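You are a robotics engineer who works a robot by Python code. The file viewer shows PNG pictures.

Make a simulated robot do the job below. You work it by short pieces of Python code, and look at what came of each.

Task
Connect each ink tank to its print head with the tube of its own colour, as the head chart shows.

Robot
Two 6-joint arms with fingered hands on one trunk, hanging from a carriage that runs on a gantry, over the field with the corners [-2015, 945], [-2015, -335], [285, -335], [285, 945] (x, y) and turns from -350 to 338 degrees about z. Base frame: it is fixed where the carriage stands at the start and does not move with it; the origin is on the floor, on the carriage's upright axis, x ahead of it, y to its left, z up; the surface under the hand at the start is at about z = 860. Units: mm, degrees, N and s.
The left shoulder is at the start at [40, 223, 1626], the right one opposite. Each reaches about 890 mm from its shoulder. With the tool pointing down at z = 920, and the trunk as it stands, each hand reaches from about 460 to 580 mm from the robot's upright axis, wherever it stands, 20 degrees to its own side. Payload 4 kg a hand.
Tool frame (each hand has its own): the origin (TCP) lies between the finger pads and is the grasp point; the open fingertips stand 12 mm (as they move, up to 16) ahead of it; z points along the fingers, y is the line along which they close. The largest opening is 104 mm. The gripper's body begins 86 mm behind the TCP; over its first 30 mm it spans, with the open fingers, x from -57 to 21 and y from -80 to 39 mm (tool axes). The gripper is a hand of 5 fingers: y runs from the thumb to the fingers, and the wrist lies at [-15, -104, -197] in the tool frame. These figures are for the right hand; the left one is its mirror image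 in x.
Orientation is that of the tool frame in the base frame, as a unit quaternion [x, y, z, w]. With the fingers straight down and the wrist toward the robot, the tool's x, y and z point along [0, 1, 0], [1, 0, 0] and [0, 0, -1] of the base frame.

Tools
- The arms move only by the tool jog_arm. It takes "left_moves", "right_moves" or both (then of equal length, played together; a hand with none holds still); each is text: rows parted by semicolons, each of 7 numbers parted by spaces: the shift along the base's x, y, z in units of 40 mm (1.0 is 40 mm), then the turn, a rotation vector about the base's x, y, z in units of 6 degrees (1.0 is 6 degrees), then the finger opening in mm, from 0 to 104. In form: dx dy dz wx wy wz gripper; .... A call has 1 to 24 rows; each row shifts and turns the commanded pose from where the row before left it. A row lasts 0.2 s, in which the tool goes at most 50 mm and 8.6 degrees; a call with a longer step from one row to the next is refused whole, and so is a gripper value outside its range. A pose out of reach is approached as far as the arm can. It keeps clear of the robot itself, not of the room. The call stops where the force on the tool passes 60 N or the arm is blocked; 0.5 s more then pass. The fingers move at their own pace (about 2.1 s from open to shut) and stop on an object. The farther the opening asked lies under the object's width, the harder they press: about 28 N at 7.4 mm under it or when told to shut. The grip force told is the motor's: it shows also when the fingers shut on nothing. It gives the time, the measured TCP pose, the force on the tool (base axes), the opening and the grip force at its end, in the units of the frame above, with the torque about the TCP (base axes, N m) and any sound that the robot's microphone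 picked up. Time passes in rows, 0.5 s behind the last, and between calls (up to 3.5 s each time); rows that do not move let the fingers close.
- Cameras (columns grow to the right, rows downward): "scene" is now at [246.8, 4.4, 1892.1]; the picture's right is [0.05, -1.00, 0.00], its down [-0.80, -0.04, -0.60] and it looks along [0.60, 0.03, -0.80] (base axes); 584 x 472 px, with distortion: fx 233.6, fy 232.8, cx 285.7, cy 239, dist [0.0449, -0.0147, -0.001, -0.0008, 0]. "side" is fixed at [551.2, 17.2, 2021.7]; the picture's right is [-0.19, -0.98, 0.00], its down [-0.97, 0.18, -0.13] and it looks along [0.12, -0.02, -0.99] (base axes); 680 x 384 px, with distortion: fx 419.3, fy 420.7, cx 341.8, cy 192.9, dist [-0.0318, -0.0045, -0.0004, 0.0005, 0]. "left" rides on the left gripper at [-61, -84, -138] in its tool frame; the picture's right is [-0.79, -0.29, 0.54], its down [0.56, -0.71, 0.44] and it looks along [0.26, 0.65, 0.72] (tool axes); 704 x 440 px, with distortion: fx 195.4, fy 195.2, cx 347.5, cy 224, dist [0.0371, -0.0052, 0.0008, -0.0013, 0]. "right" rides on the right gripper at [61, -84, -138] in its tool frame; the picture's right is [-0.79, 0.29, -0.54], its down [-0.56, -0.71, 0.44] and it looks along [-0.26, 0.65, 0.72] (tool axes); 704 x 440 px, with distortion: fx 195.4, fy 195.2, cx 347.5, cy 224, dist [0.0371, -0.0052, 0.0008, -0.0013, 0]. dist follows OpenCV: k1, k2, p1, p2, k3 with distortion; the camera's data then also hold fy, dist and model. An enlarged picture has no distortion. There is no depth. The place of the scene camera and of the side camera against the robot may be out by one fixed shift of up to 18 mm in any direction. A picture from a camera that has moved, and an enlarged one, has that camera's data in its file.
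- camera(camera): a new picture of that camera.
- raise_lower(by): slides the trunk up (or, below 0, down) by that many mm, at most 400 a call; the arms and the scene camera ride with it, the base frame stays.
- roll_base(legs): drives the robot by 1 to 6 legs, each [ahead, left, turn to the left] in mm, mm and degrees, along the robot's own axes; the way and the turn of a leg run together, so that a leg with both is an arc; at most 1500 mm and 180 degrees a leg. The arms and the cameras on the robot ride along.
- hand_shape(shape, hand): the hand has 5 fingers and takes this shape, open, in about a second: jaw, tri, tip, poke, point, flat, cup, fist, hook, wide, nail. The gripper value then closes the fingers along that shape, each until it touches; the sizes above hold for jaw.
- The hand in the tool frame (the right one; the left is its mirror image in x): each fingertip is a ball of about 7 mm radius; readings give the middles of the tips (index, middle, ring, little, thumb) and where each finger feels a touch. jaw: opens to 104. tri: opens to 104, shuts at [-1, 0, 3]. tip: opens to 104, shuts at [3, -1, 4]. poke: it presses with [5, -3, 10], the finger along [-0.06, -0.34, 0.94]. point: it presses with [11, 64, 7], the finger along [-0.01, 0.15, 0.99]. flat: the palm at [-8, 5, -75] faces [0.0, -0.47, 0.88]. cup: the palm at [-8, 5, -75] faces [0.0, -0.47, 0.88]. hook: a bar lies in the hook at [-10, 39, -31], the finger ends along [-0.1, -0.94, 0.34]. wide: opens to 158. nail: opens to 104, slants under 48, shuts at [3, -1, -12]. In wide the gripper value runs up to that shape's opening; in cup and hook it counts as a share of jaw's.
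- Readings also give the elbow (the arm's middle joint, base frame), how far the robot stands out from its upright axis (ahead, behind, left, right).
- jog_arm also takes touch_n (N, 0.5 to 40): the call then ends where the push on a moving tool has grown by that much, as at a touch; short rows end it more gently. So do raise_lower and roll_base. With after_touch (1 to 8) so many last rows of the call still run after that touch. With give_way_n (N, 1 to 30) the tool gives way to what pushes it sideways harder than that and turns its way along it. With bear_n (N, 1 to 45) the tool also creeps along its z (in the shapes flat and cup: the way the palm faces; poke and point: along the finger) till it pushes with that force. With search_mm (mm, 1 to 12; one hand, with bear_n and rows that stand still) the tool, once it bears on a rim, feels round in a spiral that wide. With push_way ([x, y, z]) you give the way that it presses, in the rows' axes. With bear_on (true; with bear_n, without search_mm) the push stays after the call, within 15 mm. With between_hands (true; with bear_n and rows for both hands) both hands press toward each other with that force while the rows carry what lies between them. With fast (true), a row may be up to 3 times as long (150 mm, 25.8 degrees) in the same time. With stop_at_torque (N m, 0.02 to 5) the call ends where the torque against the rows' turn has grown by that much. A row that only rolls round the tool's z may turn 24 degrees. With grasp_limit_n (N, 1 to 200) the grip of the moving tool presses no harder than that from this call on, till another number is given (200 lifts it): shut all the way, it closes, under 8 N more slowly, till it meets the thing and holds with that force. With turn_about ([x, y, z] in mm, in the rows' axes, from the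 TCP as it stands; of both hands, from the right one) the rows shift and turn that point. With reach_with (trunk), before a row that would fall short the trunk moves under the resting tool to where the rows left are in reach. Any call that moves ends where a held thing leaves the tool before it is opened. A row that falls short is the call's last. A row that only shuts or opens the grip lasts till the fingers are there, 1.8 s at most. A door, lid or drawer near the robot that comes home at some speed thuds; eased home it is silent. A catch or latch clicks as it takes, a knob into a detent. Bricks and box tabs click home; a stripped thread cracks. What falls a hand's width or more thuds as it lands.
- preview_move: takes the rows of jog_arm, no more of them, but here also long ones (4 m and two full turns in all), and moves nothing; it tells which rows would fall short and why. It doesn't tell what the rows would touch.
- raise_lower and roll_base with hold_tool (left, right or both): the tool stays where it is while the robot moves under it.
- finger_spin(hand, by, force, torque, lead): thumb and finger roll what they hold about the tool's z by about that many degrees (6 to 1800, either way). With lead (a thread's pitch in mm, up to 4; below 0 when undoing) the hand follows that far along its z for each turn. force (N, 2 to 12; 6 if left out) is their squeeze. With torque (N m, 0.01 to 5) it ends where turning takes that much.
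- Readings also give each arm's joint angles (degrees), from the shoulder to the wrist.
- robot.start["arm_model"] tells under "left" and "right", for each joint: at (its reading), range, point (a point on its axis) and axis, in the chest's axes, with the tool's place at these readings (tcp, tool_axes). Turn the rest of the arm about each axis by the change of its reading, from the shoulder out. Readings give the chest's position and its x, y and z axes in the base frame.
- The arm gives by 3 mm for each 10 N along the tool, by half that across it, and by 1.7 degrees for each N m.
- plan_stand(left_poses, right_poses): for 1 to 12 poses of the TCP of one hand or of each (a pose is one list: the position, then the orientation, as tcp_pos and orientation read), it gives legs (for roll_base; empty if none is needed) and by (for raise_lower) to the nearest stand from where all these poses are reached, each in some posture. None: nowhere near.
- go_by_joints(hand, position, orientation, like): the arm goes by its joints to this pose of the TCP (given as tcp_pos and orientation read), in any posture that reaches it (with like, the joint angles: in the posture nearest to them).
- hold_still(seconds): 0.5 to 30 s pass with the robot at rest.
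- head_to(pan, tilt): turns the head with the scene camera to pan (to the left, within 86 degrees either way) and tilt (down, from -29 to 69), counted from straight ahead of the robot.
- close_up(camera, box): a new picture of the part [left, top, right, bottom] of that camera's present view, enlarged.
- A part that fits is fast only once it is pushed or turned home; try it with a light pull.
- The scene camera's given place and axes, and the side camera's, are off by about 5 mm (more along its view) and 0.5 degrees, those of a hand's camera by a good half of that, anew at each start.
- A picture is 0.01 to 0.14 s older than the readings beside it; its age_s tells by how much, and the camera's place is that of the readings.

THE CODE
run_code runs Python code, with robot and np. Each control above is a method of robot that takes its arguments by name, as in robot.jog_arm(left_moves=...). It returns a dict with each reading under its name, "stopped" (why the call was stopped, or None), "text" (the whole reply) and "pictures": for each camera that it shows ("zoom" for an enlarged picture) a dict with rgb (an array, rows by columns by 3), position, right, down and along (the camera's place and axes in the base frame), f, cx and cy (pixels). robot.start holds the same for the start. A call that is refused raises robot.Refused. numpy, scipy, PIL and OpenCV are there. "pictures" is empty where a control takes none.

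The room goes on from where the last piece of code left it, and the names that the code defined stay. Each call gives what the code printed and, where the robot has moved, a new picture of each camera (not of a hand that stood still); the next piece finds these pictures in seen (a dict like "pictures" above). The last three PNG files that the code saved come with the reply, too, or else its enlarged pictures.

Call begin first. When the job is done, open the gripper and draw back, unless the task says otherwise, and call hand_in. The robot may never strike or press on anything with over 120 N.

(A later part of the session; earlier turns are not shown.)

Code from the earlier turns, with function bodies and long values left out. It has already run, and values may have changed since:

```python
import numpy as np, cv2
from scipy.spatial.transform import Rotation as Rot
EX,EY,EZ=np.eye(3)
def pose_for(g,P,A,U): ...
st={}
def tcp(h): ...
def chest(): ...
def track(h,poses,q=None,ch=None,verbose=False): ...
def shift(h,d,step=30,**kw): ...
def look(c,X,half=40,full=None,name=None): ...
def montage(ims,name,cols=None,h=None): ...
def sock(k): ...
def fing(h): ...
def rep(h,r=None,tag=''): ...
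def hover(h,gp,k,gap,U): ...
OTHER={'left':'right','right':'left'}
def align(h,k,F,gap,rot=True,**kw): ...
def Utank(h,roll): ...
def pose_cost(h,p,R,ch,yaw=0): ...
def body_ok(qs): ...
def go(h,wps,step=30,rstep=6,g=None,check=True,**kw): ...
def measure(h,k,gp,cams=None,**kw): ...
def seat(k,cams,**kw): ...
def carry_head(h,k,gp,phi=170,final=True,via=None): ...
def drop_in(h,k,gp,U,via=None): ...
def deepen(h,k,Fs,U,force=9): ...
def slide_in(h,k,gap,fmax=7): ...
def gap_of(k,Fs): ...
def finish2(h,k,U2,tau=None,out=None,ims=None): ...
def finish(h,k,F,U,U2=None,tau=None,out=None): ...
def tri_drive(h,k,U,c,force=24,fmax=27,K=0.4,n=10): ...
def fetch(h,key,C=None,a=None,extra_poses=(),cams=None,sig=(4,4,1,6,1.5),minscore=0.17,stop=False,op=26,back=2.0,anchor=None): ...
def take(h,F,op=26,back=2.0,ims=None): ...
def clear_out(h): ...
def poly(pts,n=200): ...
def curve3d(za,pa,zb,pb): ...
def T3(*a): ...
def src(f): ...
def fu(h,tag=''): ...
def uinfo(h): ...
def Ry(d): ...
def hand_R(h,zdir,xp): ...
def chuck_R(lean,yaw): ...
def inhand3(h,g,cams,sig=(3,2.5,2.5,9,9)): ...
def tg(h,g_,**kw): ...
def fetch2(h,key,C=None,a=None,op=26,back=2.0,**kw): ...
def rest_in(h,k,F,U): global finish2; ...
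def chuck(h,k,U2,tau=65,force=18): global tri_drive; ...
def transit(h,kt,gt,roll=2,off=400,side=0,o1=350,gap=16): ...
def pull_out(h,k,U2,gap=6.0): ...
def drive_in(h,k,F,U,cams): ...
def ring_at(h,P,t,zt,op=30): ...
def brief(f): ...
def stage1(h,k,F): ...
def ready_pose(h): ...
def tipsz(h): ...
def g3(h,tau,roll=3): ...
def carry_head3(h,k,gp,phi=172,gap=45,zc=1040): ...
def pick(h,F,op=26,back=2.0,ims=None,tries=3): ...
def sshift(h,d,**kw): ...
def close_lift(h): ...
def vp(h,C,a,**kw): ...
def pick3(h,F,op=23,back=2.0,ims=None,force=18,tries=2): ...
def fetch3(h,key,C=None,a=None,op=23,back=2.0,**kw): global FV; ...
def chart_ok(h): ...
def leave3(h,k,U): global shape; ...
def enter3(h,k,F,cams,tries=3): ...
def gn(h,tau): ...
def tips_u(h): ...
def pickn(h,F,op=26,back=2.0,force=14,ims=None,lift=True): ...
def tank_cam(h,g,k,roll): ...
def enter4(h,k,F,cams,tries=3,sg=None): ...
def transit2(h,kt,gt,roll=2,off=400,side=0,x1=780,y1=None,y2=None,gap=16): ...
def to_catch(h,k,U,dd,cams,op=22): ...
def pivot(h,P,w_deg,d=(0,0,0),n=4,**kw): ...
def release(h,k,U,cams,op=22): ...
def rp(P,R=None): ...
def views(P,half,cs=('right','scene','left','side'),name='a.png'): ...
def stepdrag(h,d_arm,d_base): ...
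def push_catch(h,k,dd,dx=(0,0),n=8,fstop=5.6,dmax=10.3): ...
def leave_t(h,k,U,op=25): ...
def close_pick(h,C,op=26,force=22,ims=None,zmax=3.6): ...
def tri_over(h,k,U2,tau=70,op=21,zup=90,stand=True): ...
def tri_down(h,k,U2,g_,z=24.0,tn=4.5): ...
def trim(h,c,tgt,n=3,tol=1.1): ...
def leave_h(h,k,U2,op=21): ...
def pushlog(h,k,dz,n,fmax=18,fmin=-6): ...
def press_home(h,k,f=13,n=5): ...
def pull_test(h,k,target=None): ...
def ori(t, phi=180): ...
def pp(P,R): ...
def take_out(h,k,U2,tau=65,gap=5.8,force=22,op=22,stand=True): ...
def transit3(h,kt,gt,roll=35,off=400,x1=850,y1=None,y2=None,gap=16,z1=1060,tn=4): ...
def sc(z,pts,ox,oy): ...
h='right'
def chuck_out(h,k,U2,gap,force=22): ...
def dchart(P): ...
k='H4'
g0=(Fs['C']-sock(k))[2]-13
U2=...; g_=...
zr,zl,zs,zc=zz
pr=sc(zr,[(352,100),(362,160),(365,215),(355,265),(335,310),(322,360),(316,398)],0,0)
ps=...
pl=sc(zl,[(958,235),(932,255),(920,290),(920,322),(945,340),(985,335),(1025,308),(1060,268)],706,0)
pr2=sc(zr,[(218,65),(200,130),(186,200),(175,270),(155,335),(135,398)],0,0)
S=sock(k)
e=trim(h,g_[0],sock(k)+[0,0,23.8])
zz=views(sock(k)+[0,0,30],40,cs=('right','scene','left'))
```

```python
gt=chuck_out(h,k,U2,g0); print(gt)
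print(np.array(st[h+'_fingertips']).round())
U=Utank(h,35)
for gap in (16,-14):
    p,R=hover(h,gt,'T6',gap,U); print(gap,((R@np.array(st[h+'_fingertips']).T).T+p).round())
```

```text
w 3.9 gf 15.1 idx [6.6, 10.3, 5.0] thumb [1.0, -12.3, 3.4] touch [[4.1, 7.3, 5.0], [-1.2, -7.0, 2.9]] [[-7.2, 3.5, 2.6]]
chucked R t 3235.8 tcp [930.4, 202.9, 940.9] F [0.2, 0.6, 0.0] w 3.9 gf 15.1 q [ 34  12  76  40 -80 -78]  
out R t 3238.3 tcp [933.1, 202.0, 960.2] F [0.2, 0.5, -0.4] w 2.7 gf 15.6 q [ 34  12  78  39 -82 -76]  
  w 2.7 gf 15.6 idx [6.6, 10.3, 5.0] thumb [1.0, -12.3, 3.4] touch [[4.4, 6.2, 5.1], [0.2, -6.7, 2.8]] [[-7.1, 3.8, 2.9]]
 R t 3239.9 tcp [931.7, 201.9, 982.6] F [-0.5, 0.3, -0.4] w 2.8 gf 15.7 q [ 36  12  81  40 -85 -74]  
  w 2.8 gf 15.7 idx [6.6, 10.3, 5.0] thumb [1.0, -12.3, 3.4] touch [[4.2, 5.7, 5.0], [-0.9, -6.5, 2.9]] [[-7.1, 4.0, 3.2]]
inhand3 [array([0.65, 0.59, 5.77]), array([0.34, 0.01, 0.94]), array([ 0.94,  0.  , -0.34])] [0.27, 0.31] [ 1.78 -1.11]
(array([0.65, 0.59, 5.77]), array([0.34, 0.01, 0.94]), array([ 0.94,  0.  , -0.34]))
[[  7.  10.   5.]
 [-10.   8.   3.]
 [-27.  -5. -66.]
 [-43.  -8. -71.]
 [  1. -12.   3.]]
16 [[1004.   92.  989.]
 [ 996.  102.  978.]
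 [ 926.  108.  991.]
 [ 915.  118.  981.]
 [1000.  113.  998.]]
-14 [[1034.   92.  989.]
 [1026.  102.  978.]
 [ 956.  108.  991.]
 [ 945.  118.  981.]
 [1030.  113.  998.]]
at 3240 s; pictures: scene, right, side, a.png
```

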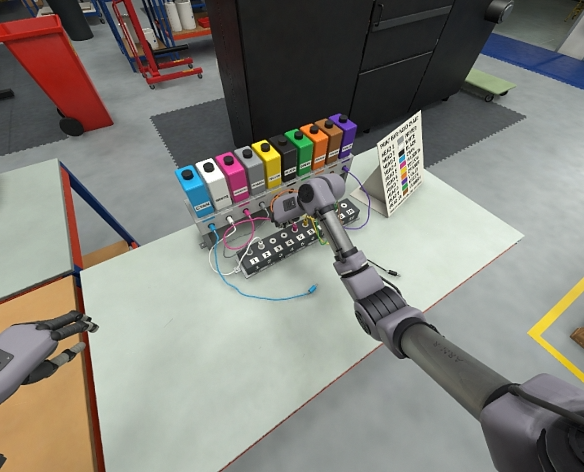

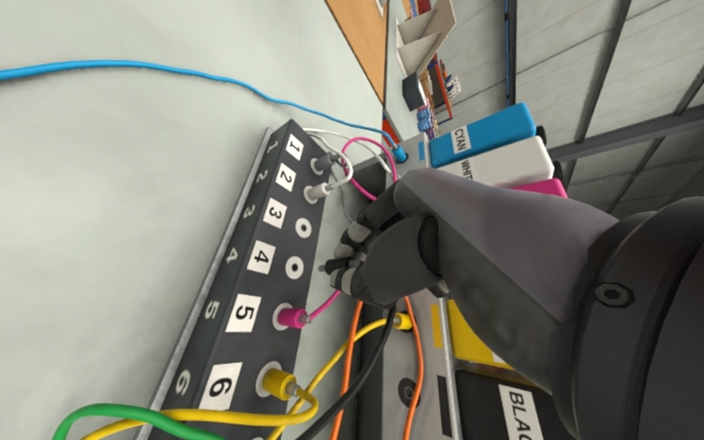

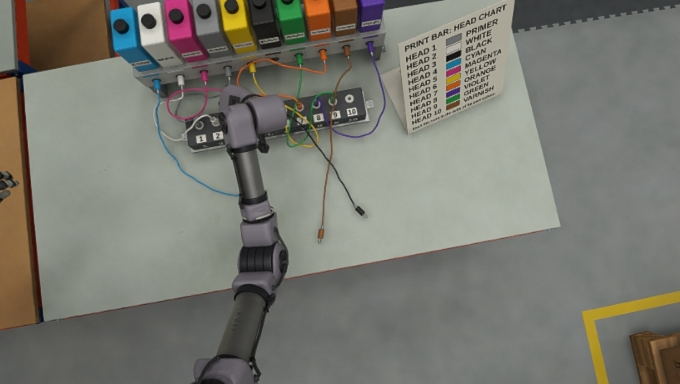

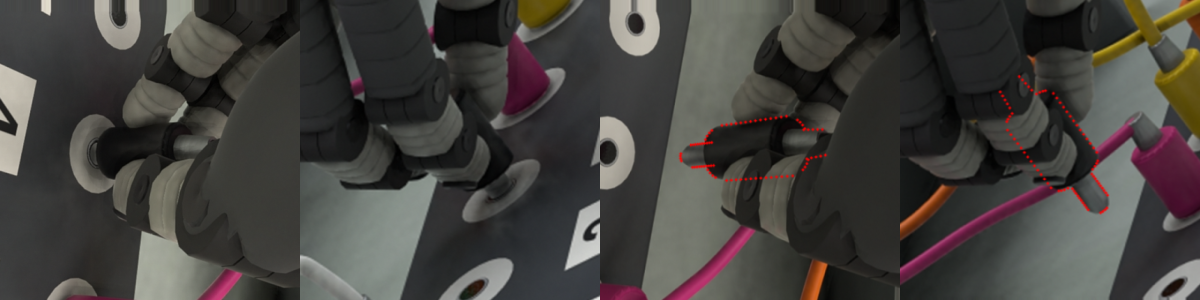

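```python
kt='T6'
U=transit3(h,kt,gt,roll=35,x1=860,y1=190,y2=190,z1=1080,gap=28)
print(chest()[0])
zz=views(sock(kt)+[-60,0,-10],75,cs=('right','scene','left','side'))
```

```text
w 2.8 gf 15.4 idx [6.6, 10.3, 5.0] thumb [1.0, -12.3, 3.4] touch [[4.5, 7.5, 4.3], [-0.5, -6.1, 3.4]] [[-7.0, 3.9, 2.8]]
hover R t 3256.3 tcp [985.1, 101.6, 1006.4] F [-0.9, -0.1, 2.9] w 1.7 gf 22.1 q [ 25   8  77 -16 -51 138] touch row 20 
  w 1.7 gf 22.1 idx [6.6, 10.3, 5.0] thumb [-0.4, -11.8, 2.6] touch [[4.3, 7.0, 5.0], [0.2, -6.5, 2.6]] [[-6.1, 4.1, 2.3]]
[ 279.4  490.1 1345.2]
at 3256 s; pictures: scene, right, side, a.png
```

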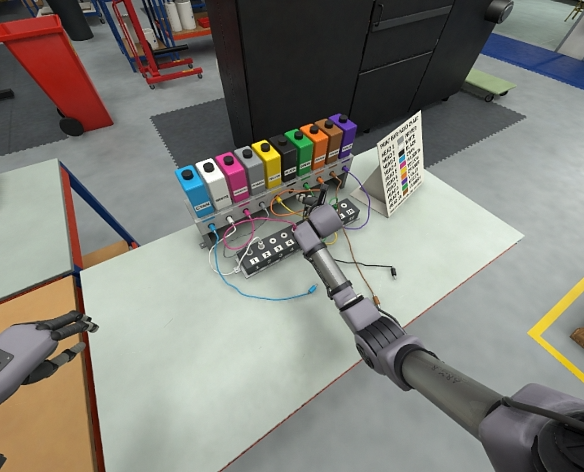

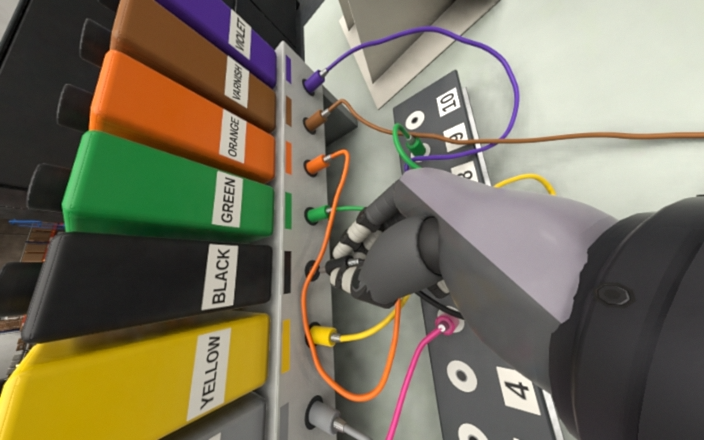

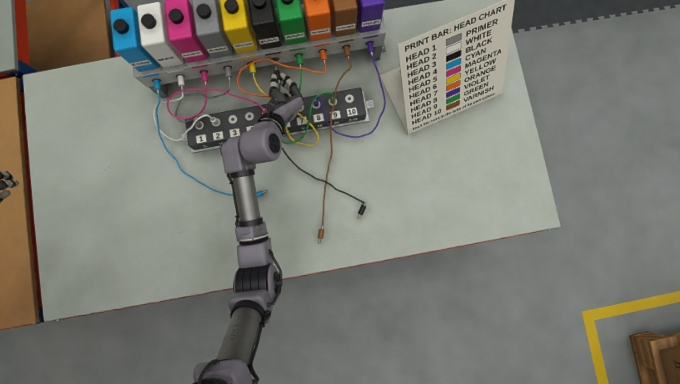

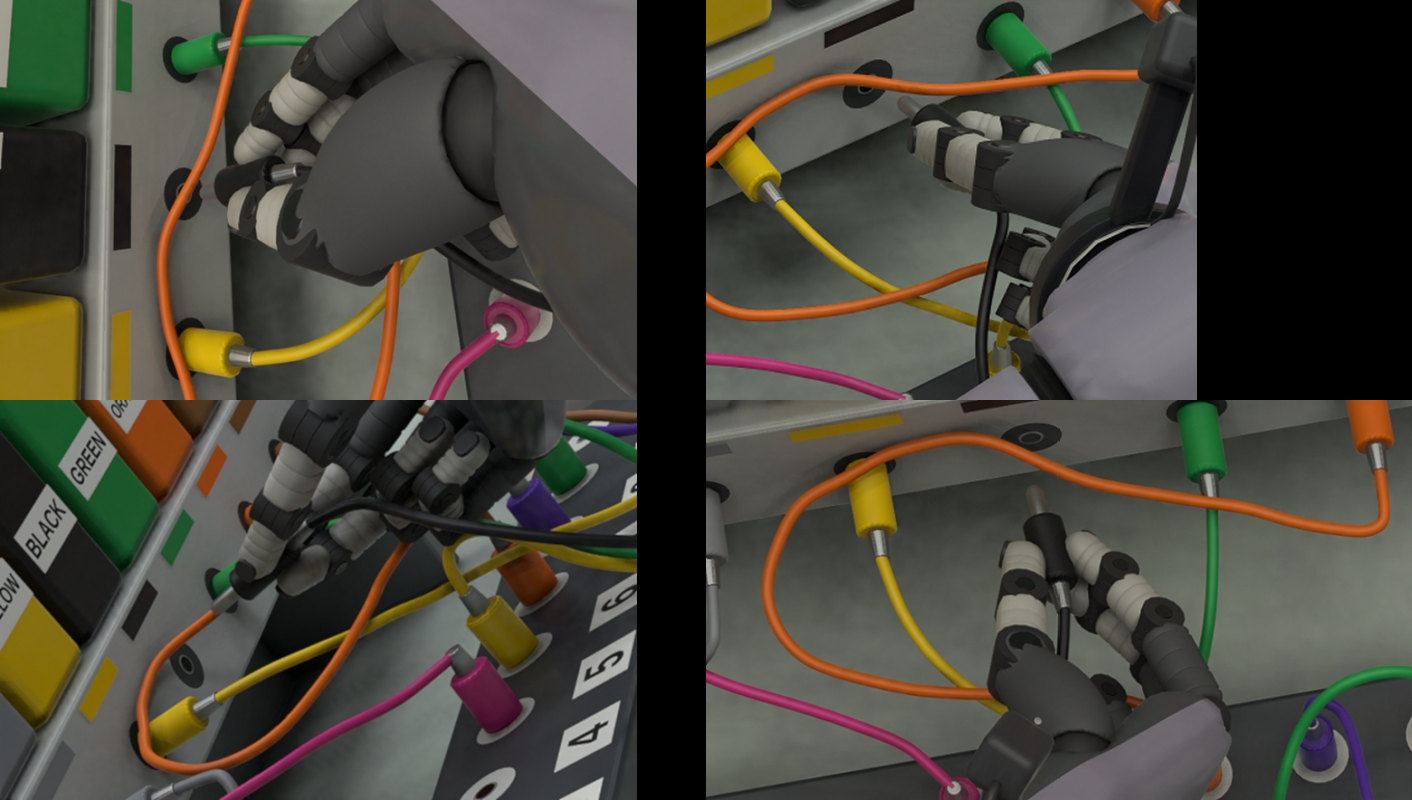

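```python
zz=views([940,105,965],42,cs=('left','scene'))
for z in zz: print(z['rgb'].shape)
print(robot.start['arm_model']['right'])
```

```text
(442, 704, 3)
(475, 584, 3)
{'at': [41.9, -5.02, 0.0, 12.73, 163.86, 18.32, -164.21], 'range': [[-66.0, 170.0], [-23.0, 147.0], [0.0, 0.0], [2.0, 144.0], [-164.0, 164.0], [-115.0, 115.0], [-172.0, 172.0]], 'point': [[40.0, -152.4, 0.0], [40.0, -223.0, 0.0], [108.7, -214.0, -76.5], [291.5, -192.9, -234.9], [354.3, -183.9, -316.5], [511.4, -105.8, -447.8], [544.5, -105.8, -491.7]], 'axis': [[0.0, -1.0, 0.0], [-0.7443, 0.0, -0.6678], [0.0, 0.0, 0.0], [0.0584, -0.9962, -0.0651], [0.8129, 0.0853, -0.5761], [-0.2172, 0.9623, -0.164], [0.6018, -0.0003, -0.7986]], 'slides': [False, False, False, False, False, False, False], 'tcp': [615.9, -90.8, -645.0], 'tool_axes': [[0.0002, 1.0, -0.0002], [1.0, -0.0002, 0.0], [0.0, -0.0002, -1.0]]}
at 3256 s; pictures: a.png
```

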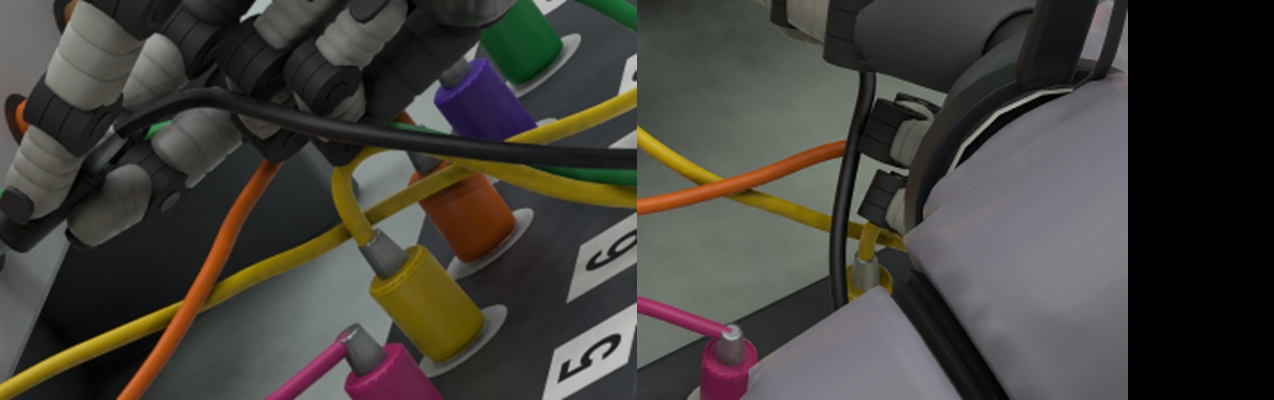

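```python
p,R=tcp(h); tip=p+R@(gt[0]+27*gt[1]); print(tip)
r=shift(h,[0,0,5],step=2); rep(h)
r=shift(h,[6,17,0],step=3,touch_n=4); rep(h)
p,R=tcp(h); tip=p+R@(gt[0]+27*gt[1]); print(tip)
r=shift(h,[1033-tip[0],0,0],step=3,touch_n=4); rep(h)
p,R=tcp(h); tip=p+R@(gt[0]+27*gt[1]); print(tip)
r=shift(h,[0,0,988-tip[2]],step=2.5,touch_n=4.5); rep(h); fing(h)
p,R=tcp(h); tip=p+R@(gt[0]+27*gt[1]); print(tip)
zz=views(sock(kt)+[-50,5,-10],70,cs=('right','scene','left','side'))
```

```text
[1017.75  102.02 1004.8 ]
 R t 3257.2 tcp [984.2, 102.6, 1011.1] F [0.0, -0.4, 0.3] w 1.1 gf 15.7 q [ 25   8  78 -16 -52 138]  
 R t 3259.0 tcp [991.3, 118.0, 1012.9] F [-0.6, -0.3, -0.1] w 0.7 gf 15.3 q [ 26   5  77 -19 -52 139]  
[1023.96  118.39 1011.53]
 R t 3260.2 tcp [1000.3, 119.7, 1010.9] F [0.4, 0.0, -1.3] w 0.6 gf 15.0 q [ 28   5  74 -19 -50 139]  
[1032.96  120.09 1009.53]
 R t 3263.0 tcp [1001.0, 119.1, 994.3] F [-1.1, 0.0, 3.0] w 0.2 gf 22.0 q [ 27   5  71 -20 -48 140] touch row 9  
  w 0.2 gf 22.0 idx [6.6, 10.3, 5.0] thumb [-0.1, -11.5, 2.9] touch [[3.9, 6.7, 5.1], [-0.7, -7.4, 3.0]] [[-5.4, 4.5, 3.7]]
[1033.65  119.47  992.78]
at 3263 s; pictures: scene, right, side, a.png
```

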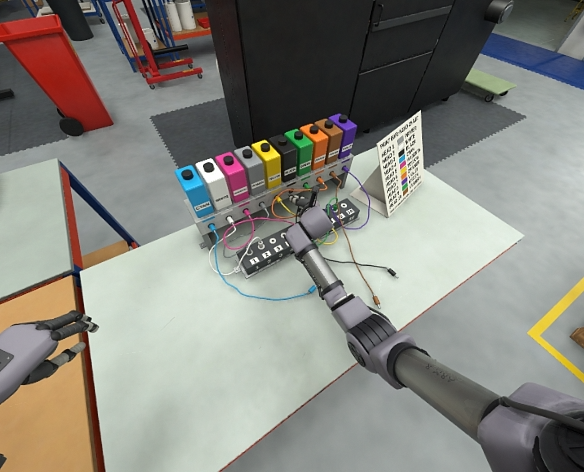

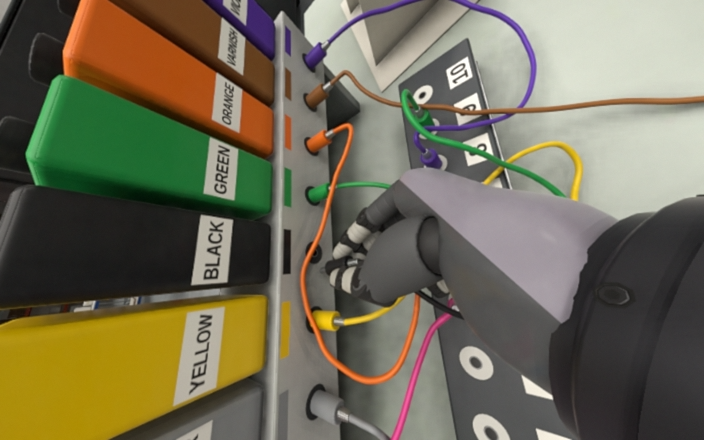

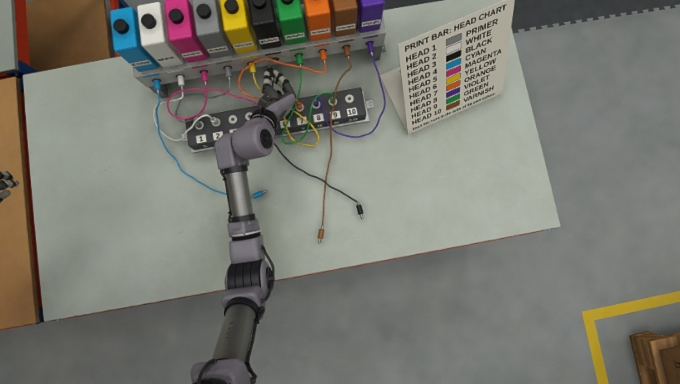

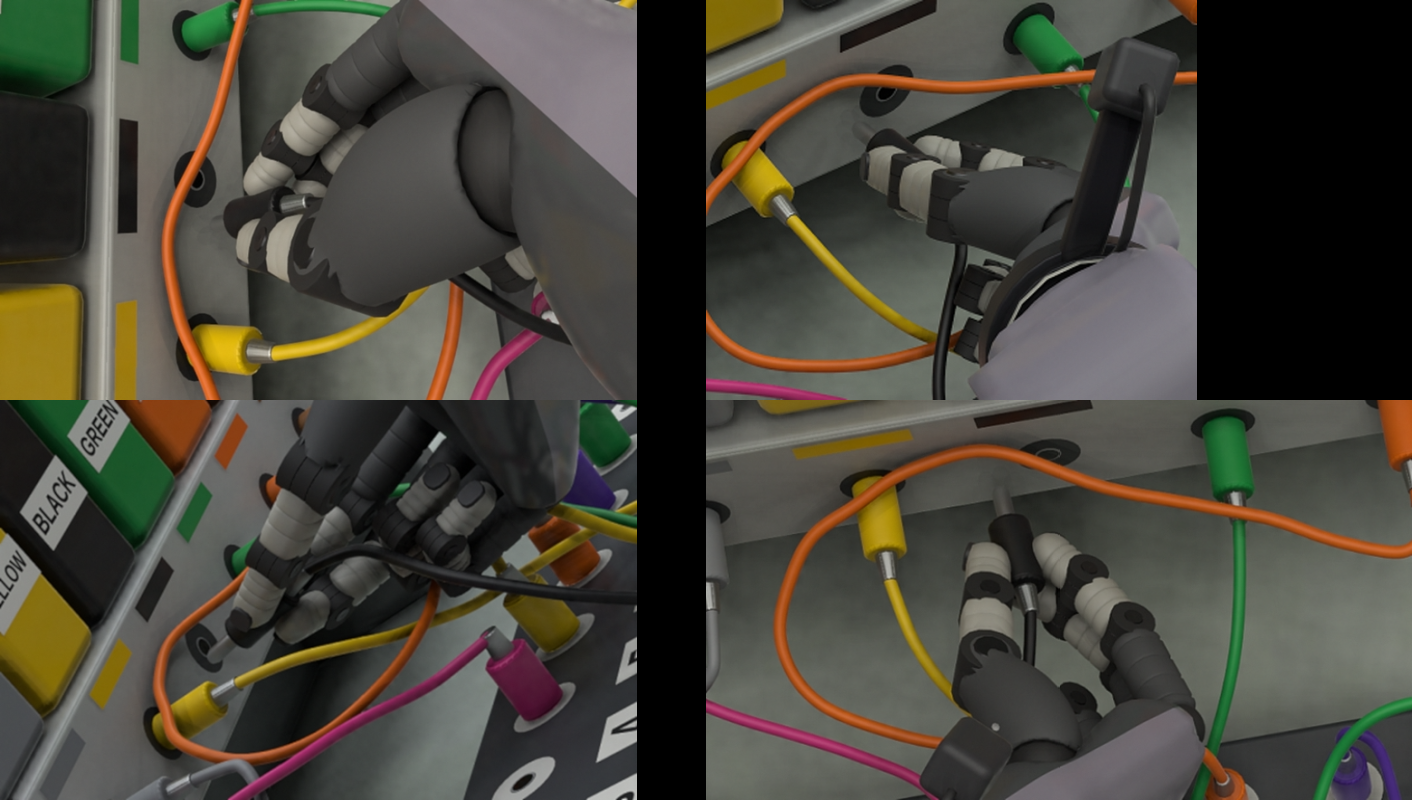

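```python
zz=views([940,110,955],30,cs=('left',))
print(st[h+'_force'],st[h+'_touch'])
```

```text
[-1.1, 0.0, 3.0] [[3.9, 6.7, 5.1], [-5.4, 4.5, 3.7], None, None, [-0.7, -7.4, 3.0]]
at 3263 s; pictures: a.png
```

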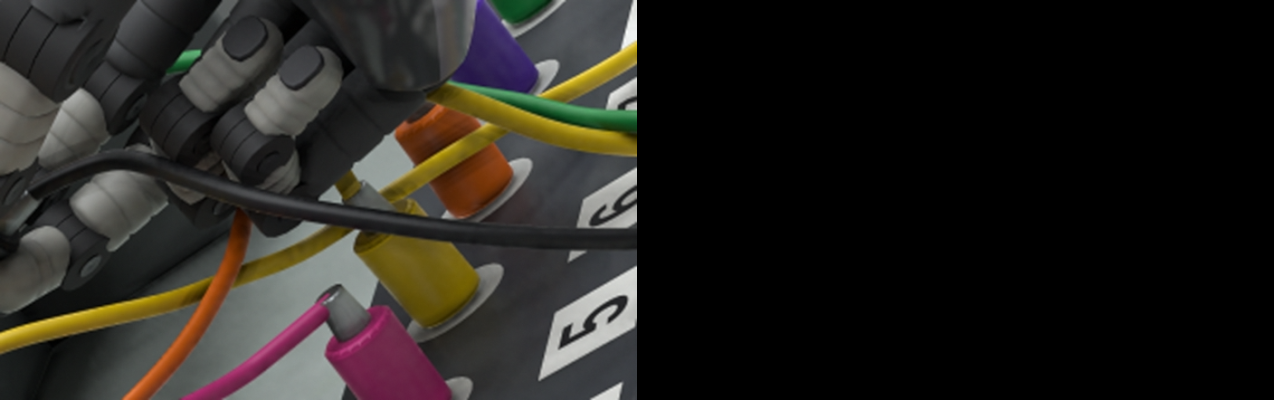

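```python
def tipw(g):
    p,R=tcp(h); return p+R@(g[0]+27*g[1])
r=shift(h,[6,0,0],step=2,touch_n=4); rep(h); print(tipw(gt))
t=tipw(gt); r=shift(h,[0,104-t[1],-1],step=2,touch_n=4.5); rep(h); print(tipw(gt)); fing(h)
cams=[h,OTHER[h],'side']
F=measure(h,kt,gt,cams=cams,sig=(2,2,2,5,6))
z0=look('left',[940,110,955],30)
montage(F['ims']+[z0['rgb']],'a.png',4,h=330)
```

```text
R t 3264.1 tcp [1005.5, 118.1, 995.3] F [-0.9, 0.0, 4.0] w 0.2 gf 21.7 q [ 28   5  70 -20 -48 141]  
[1038.15  118.44  993.67]
 R t 3266.1 tcp [1006.2, 106.0, 991.1] F [0.1, 3.2, 1.2] w 0.1 gf 22.5 q [ 29   6  69 -19 -46 141]  
[1038.85  106.31  989.59]
  w 0.1 gf 22.5 idx [6.6, 10.3, 5.0] thumb [-0.1, -11.5, 2.9] touch [[3.9, 7.6, 4.7], [-1.2, -7.2, 3.5]] [[-6.2, 4.3, 2.8]]
[('right', [-0.8, 1.2, -1.0], ['T6']), ('left', [2.2, 1.1, 0.5], ['T6']), ('side', [0.0, 0.0, 0.0], ['T6'])]
meas lat [ 0.    5.56 -2.29] gap 3.8 axis [ 0.99  0.08 -0.11] ang 7.9 score [0.29, 0.24, 0.22] | inhand [ 10.1   -2.22 -18.81] [ -5.09 -47.87]
at 3266 s; pictures: scene, right, side
```

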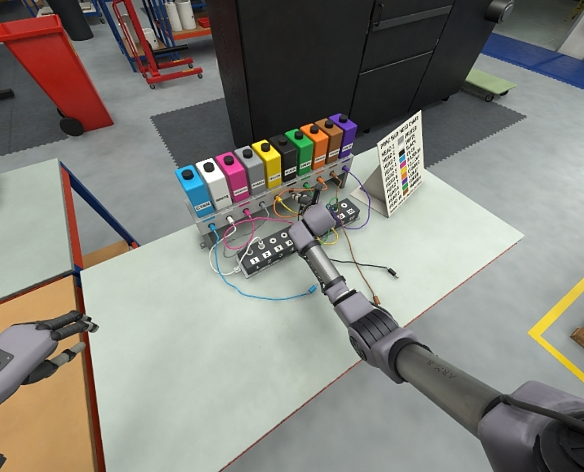

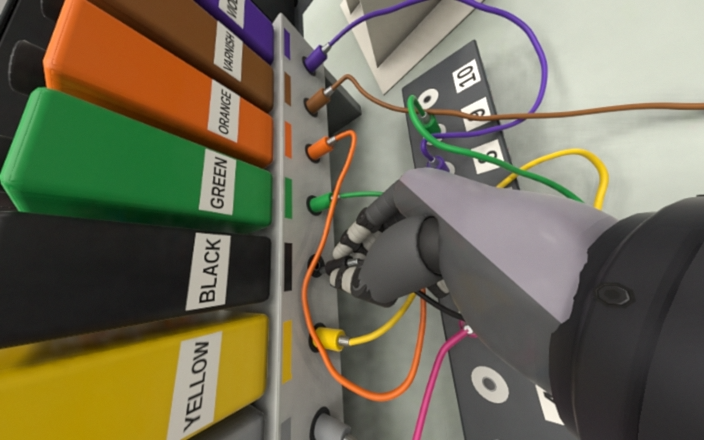

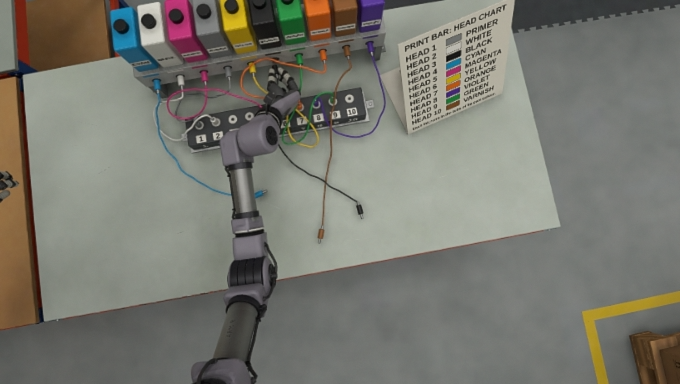

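```python
montage(F['ims'],'c.png',3,h=400)
z0=look('left',[940,110,955],30); montage([z0['rgb']],'d.png',1,h=400)
print(F['g'],gt, st[h+'_force'])
```

```text
(array([3.46, 0.49, 8.71]), array([0.21, 0.  , 0.98]), array([ 0.98,  0.  , -0.21])) (array([0.65, 0.59, 5.77]), array([0.34, 0.01, 0.94]), array([ 0.94,  0.  , -0.34])) [0.1, 3.2, 1.2]
at 3266 s; pictures: c.png, d.png
```

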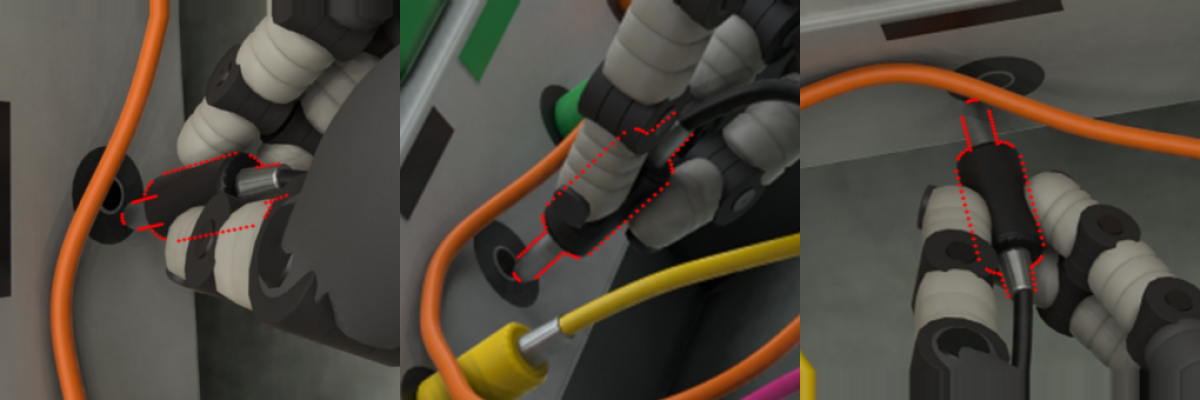

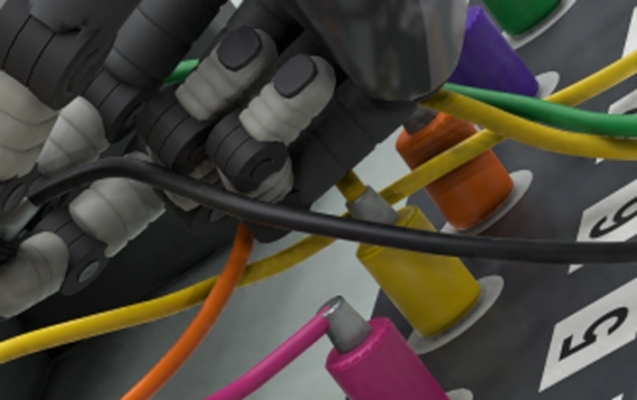

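```python
g2=F['g']; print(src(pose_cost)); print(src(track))
p0,R0=tcp(h)
for roll in (35,45,55,65):
    U_=Utank(h,roll)
    ps=[hover(h,g2,kt,4,U_),hover(h,g2,kt,-16,U_)]
    print(roll,[pose_cost(h,*p_) for p_ in ps])
    for p,R in ps: print('    ',[(p+R@np.array(q,float)).round().astype(int).tolist() for q in ([-50,22,-48],[-32,32,-42],[-50,10,-85])])
print('now',[(p0+R0@np.array(q,float)).round().astype(int).tolist() for q in ([-50,22,-48],[-32,32,-42],[-50,10,-85])])
```

```text
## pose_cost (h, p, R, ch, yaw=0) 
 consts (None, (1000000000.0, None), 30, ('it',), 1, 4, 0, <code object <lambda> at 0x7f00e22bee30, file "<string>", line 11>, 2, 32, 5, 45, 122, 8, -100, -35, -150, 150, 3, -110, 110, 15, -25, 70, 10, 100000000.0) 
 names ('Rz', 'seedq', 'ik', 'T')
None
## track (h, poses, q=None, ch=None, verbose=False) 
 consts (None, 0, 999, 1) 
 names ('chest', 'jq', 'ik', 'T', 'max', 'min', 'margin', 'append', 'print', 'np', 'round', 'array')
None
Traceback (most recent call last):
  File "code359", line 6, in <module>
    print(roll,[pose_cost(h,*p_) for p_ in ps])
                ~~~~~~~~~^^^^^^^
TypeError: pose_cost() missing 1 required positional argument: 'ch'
at 3266 s; pictures: none, as the robot has not moved
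```

```python
for roll in (35,45,55,65):
    U_=Utank(h,roll)
    ps=[hover(h,g2,kt,4,U_),hover(h,g2,kt,-16,U_)]
    print(roll); 
    mid=hover(h,g2,kt,4,Utank(h,(35+roll)/2))
    print(track(h,[mid]+ps,verbose=True))
    for p,R in ps: print('    ',[(p+R@np.array(q,float)).round().astype(int).tolist() for q in ([-50,22,-48],[-32,32,-42],[-50,10,-85])])
print('now',[(p0+R0@np.array(q,float)).round().astype(int).tolist() for q in ([-50,22,-48],[-32,32,-42],[-50,10,-85])])
```

```text
35
[ 27.   5.  65. -31. -39. 156.] 0.2
[ 27.   5.  65. -31. -39. 156.] 0.2
[ 31.   5.  58. -33. -36. 158.] 0.0
(np.float64(0.18006344229479546), 14.075707664113082, array([[ 26.79,   5.14,  65.02, -31.42, -38.71, 155.8 ],
       [ 26.79,   5.14,  65.02, -31.42, -38.71, 155.8 ],
       [ 30.81,   4.97,  58.25, -33.42, -36.27, 157.92]]))
     [[948, 109, 944], [957, 91, 952], [912, 114, 957]]
     [[968, 109, 944], [977, 91, 952], [932, 114, 957]]
45
[ 27.   6.  67. -25. -41. 154.] 0.1
[ 27.   6.  69. -18. -43. 153.] 0.0
[ 31.   6.  62. -20. -40. 154.] 0.0
(np.float64(0.05833706091563282), 17.793877847294908, array([[ 26.95,   5.65,  66.87, -24.74, -40.67, 154.21],
       [ 27.1 ,   6.33,  68.53, -18.43, -42.61, 153.27],
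       [ 31.06,   6.  ,  62.  , -19.61, -40.08, 154.2 ]]))
     [[948, 116, 946], [957, 98, 950], [912, 119, 959]]
     [[968, 116, 946], [977, 98, 950], [932, 119, 959]]
55
[ 27.   6.  69. -18. -43. 153.] 0.0
[ 27.   8.  71.  -7. -46. 153.] 0.0
[ 31.   8.  65.  -7. -44. 153.] 0.0
(np.float64(0.02894679839251365), 18.734761814175044, array([[ 27.09,   6.33,  68.54, -18.43, -42.61, 153.27],
       [ 27.37,   8.12,  71.29,  -6.63, -46.2 , 152.97],
       [ 31.34,   7.63,  64.9 ,  -7.27, -43.72, 152.94]]))
     [[948, 124, 948], [957, 105, 950], [912, 124, 963]]
     [[968, 124, 948], [977, 105, 950], [932, 124, 963]]
65
[ 27.   7.  70. -12. -44. 153.] 0.0
[ 28.  10.  73.   5. -49. 154.] 0.1
[ 32.  10.  67.   4. -47. 153.] 0.0
(np.float64(0.090020610646884), 17.848464222704024, array([[ 27.24,   7.16,  70.01, -12.41, -44.47, 152.88],
       [ 27.61,  10.33,  73.23,   4.51, -49.08, 154.15],
       [ 31.64,   9.68,  66.9 ,   4.21, -46.76, 153.33]]))
     [[948, 131, 953], [957, 112, 951], [912, 129, 967]]
     [[968, 131, 953], [977, 112, 951], [932, 129, 967]]
now [[944, 105, 953], [956, 88, 960], [909, 107, 970]]
at 3266 s; pictures: none, as the robot has not moved
```

```python
def rot_about(h,Rr,P,dP=(0,0,0),**kw):
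    p,R=tcp(h); return go(h,[(P+Rr@(p-P)+np.array(dP,float),Rr@R)],**kw)
for i in range(3):
    p,R=tcp(h); t=tipw(g2); a=R@g2[1]
    r=rot_about(h,Rot.from_rotvec(a*np.radians(7.5)).as_matrix(),t,dP=[-0.5,0,0.7],step=2,rstep=2,touch_n=5); rep(h); print(tipw(g2),(tcp(h)[1]@g2[2]).round(2))
    if r['stopped']: break
fing(h)
F=measure(h,kt,g2,cams=cams,sig=(2,2,2,5,6))
montage(F['ims'],'c.png',3,h=400)
z0=look('left',[940,110,955],30); montage([z0['rgb']],'d.png',1,h=400)
```

```text
R t 3267.2 tcp [1006.9, 104.9, 992.5] F [-0.1, 0.3, 2.0] w 0.1 gf 21.9 q [ 29   8  71 -11 -50 141]  
[1043.01  106.51  989.33] [ 0.14 -0.67  0.73]
 R t 3268.5 tcp [1006.2, 103.4, 994.4] F [-0.2, 0.9, 2.4] w 0.1 gf 21.4 q [ 30   9  72  -3 -54 142]  
[1042.28  105.21  991.01] [ 0.14 -0.76  0.63]
 R t 3270.1 tcp [1005.6, 104.4, 995.0] F [0.2, 0.4, 3.2] w 0.1 gf 21.8 q [ 30  11  73   4 -56 144]  
[1041.69  105.86  991.5 ] [ 0.13 -0.84  0.53]
  w 0.1 gf 21.8 idx [6.6, 10.3, 5.0] thumb [-0.1, -11.5, 2.9] touch [[4.0, 7.1, 4.4], [0.4, -7.3, 3.5]] [[-5.6, 4.5, 3.2]]
[('right', [-1.4, 0.0, -1.4], ['T6']), ('left', [2.2, 1.1, 0.5], ['T6']), ('side', [0.0, 0.0, 0.0], ['T6'])]
meas lat [0.   4.19 0.5 ] gap 4.4 axis [ 0.99  0.09 -0.11] ang 8.5 score [0.28, 0.27, 0.23] | inhand [ 10.    -1.16 -20.07] [ -4.86 -48.56]
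at 3270 s; pictures: scene, right, side, c.png, d.png
```

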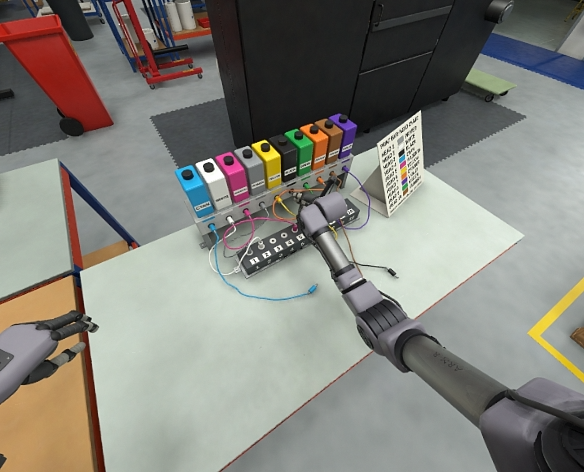

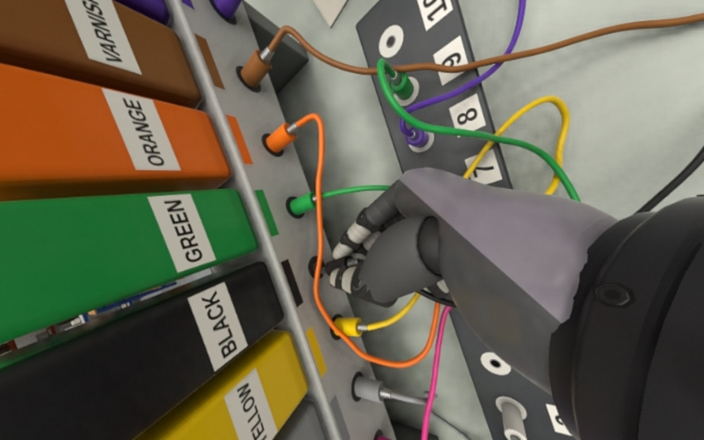

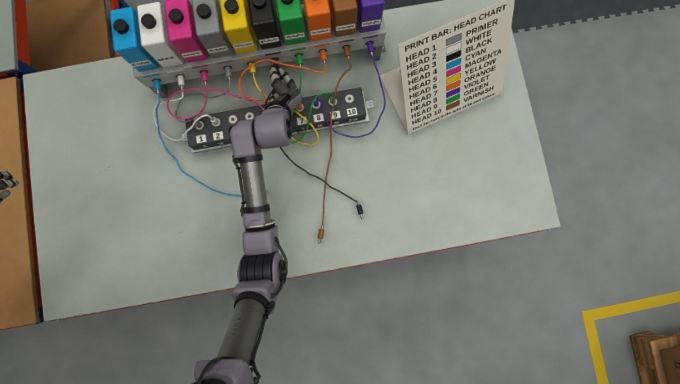

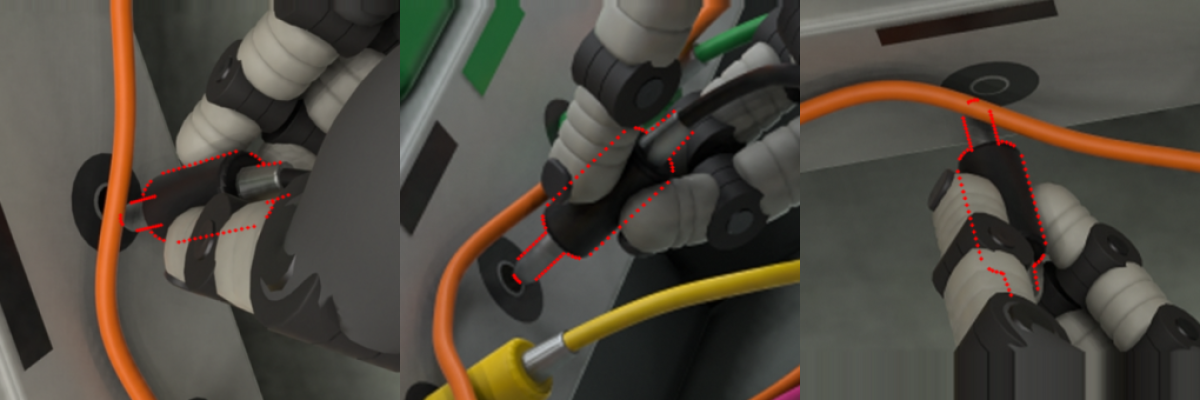

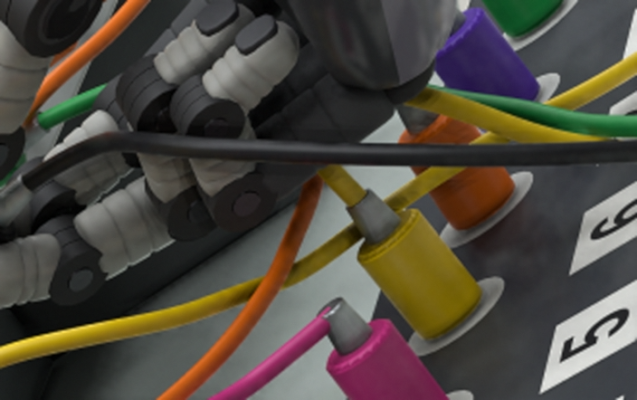

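```python
U=Utank(h,58)
r=align(h,kt,F,5,touch_n=5); rep(h); fing(h)
F=measure(h,kt,F['g'],cams=cams,sig=(2,2,2,4,5))
montage(F['ims'],'c.png',3,h=400)
z0=look('left',[940,110,955],30); montage([z0['rgb']],'d.png',1,h=400)
```

```text
R t 3271.5 tcp [1005.6, 105.5, 992.1] F [-1.3, 2.9, 7.5] w 0.1 gf 22.4 q [ 28   8  72  -5 -48 154]  
  w 0.1 gf 22.4 idx [6.6, 10.3, 5.0] thumb [-0.1, -11.5, 2.9] touch [[3.4, 7.0, 4.5], [-0.1, -6.8, 2.7]] [[-6.3, 3.5, 2.9]]
[('right', [-1.0, 0.3, -1.2], ['T6']), ('left', [2.3, 1.1, 0.6], ['T6']), ('side', [0.0, -0.0, 0.0], ['T6'])]
meas lat [0.   1.62 1.56] gap 4.7 axis [ 1.    0.   -0.02] ang 1.1 score [0.25, 0.24, 0.22] | inhand [  9.68  -1.42 -19.04] [ -5.32 -48.96]
at 3272 s; pictures: scene, right, side, c.png, d.png
```

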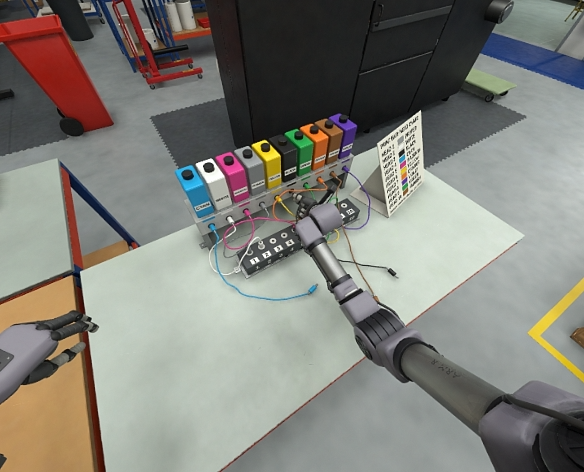

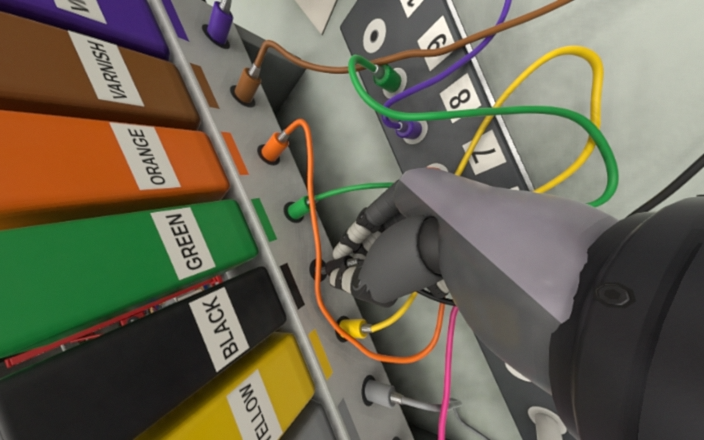

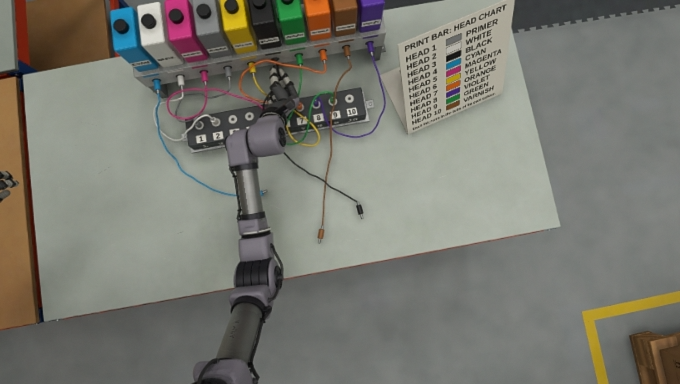

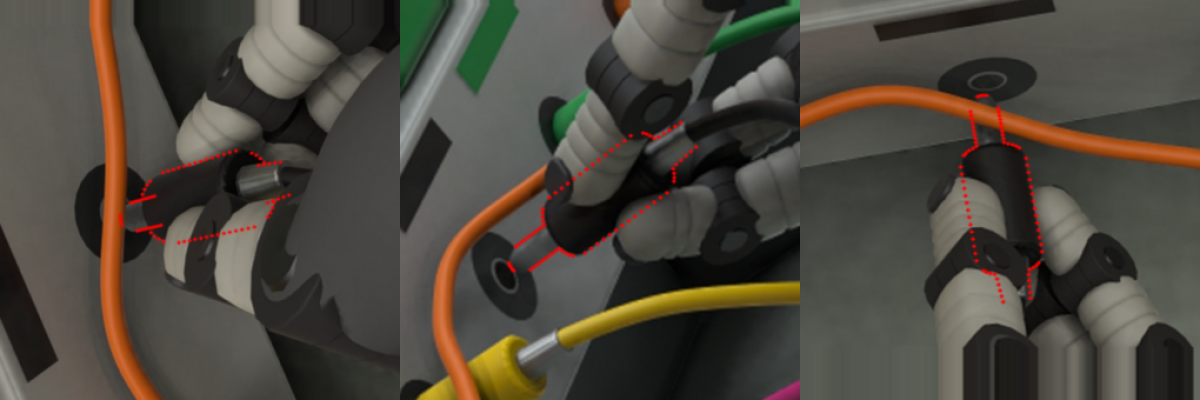

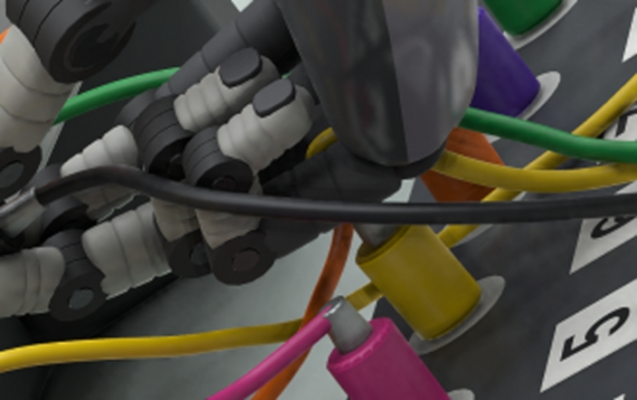

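```python
print(st[h+'_force'],st.get(h+'_torque'))
t=tipw(F['g'])
r=rot_about(h,Rot.from_rotvec(np.radians(1.5)*np.array([0,1.,0])).as_matrix(),t,dP=-F['lat']+[1.5,0,0],step=1.5,rstep=1); rep(h); print(st.get(h+'_torque'))
F=measure(h,kt,F['g'],cams=cams,sig=(2,2,2,4,5))
montage(F['ims'],'c.png',3,h=400)
z0=look('left',[940,110,955],30); montage([z0['rgb']],'d.png',1,h=400)
```

```text
[-1.3, 2.9, 7.5] [0.0, 0.53, -0.15]
 R t 3272.4 tcp [1008.4, 103.0, 990.5] F [0.5, 2.4, 5.4] w 0.1 gf 22.2 q [ 29   9  71  -4 -49 153]  
[-0.04, 0.4, -0.11]
[('right', [-1.2, 0.4, -1.4], ['T6']), ('left', [2.1, 1.1, 0.4], ['T6']), ('side', [0.0, -0.0, 0.0], ['T6'])]
meas lat [ 0.    0.23 -0.77] gap 2.3 axis [ 1.    0.01 -0.04] ang 2.6 score [0.23, 0.26, 0.21] | inhand [  9.39  -0.65 -19.09] [ -4.9  -49.31]
at 3272 s; pictures: scene, side, c.png, d.png
```

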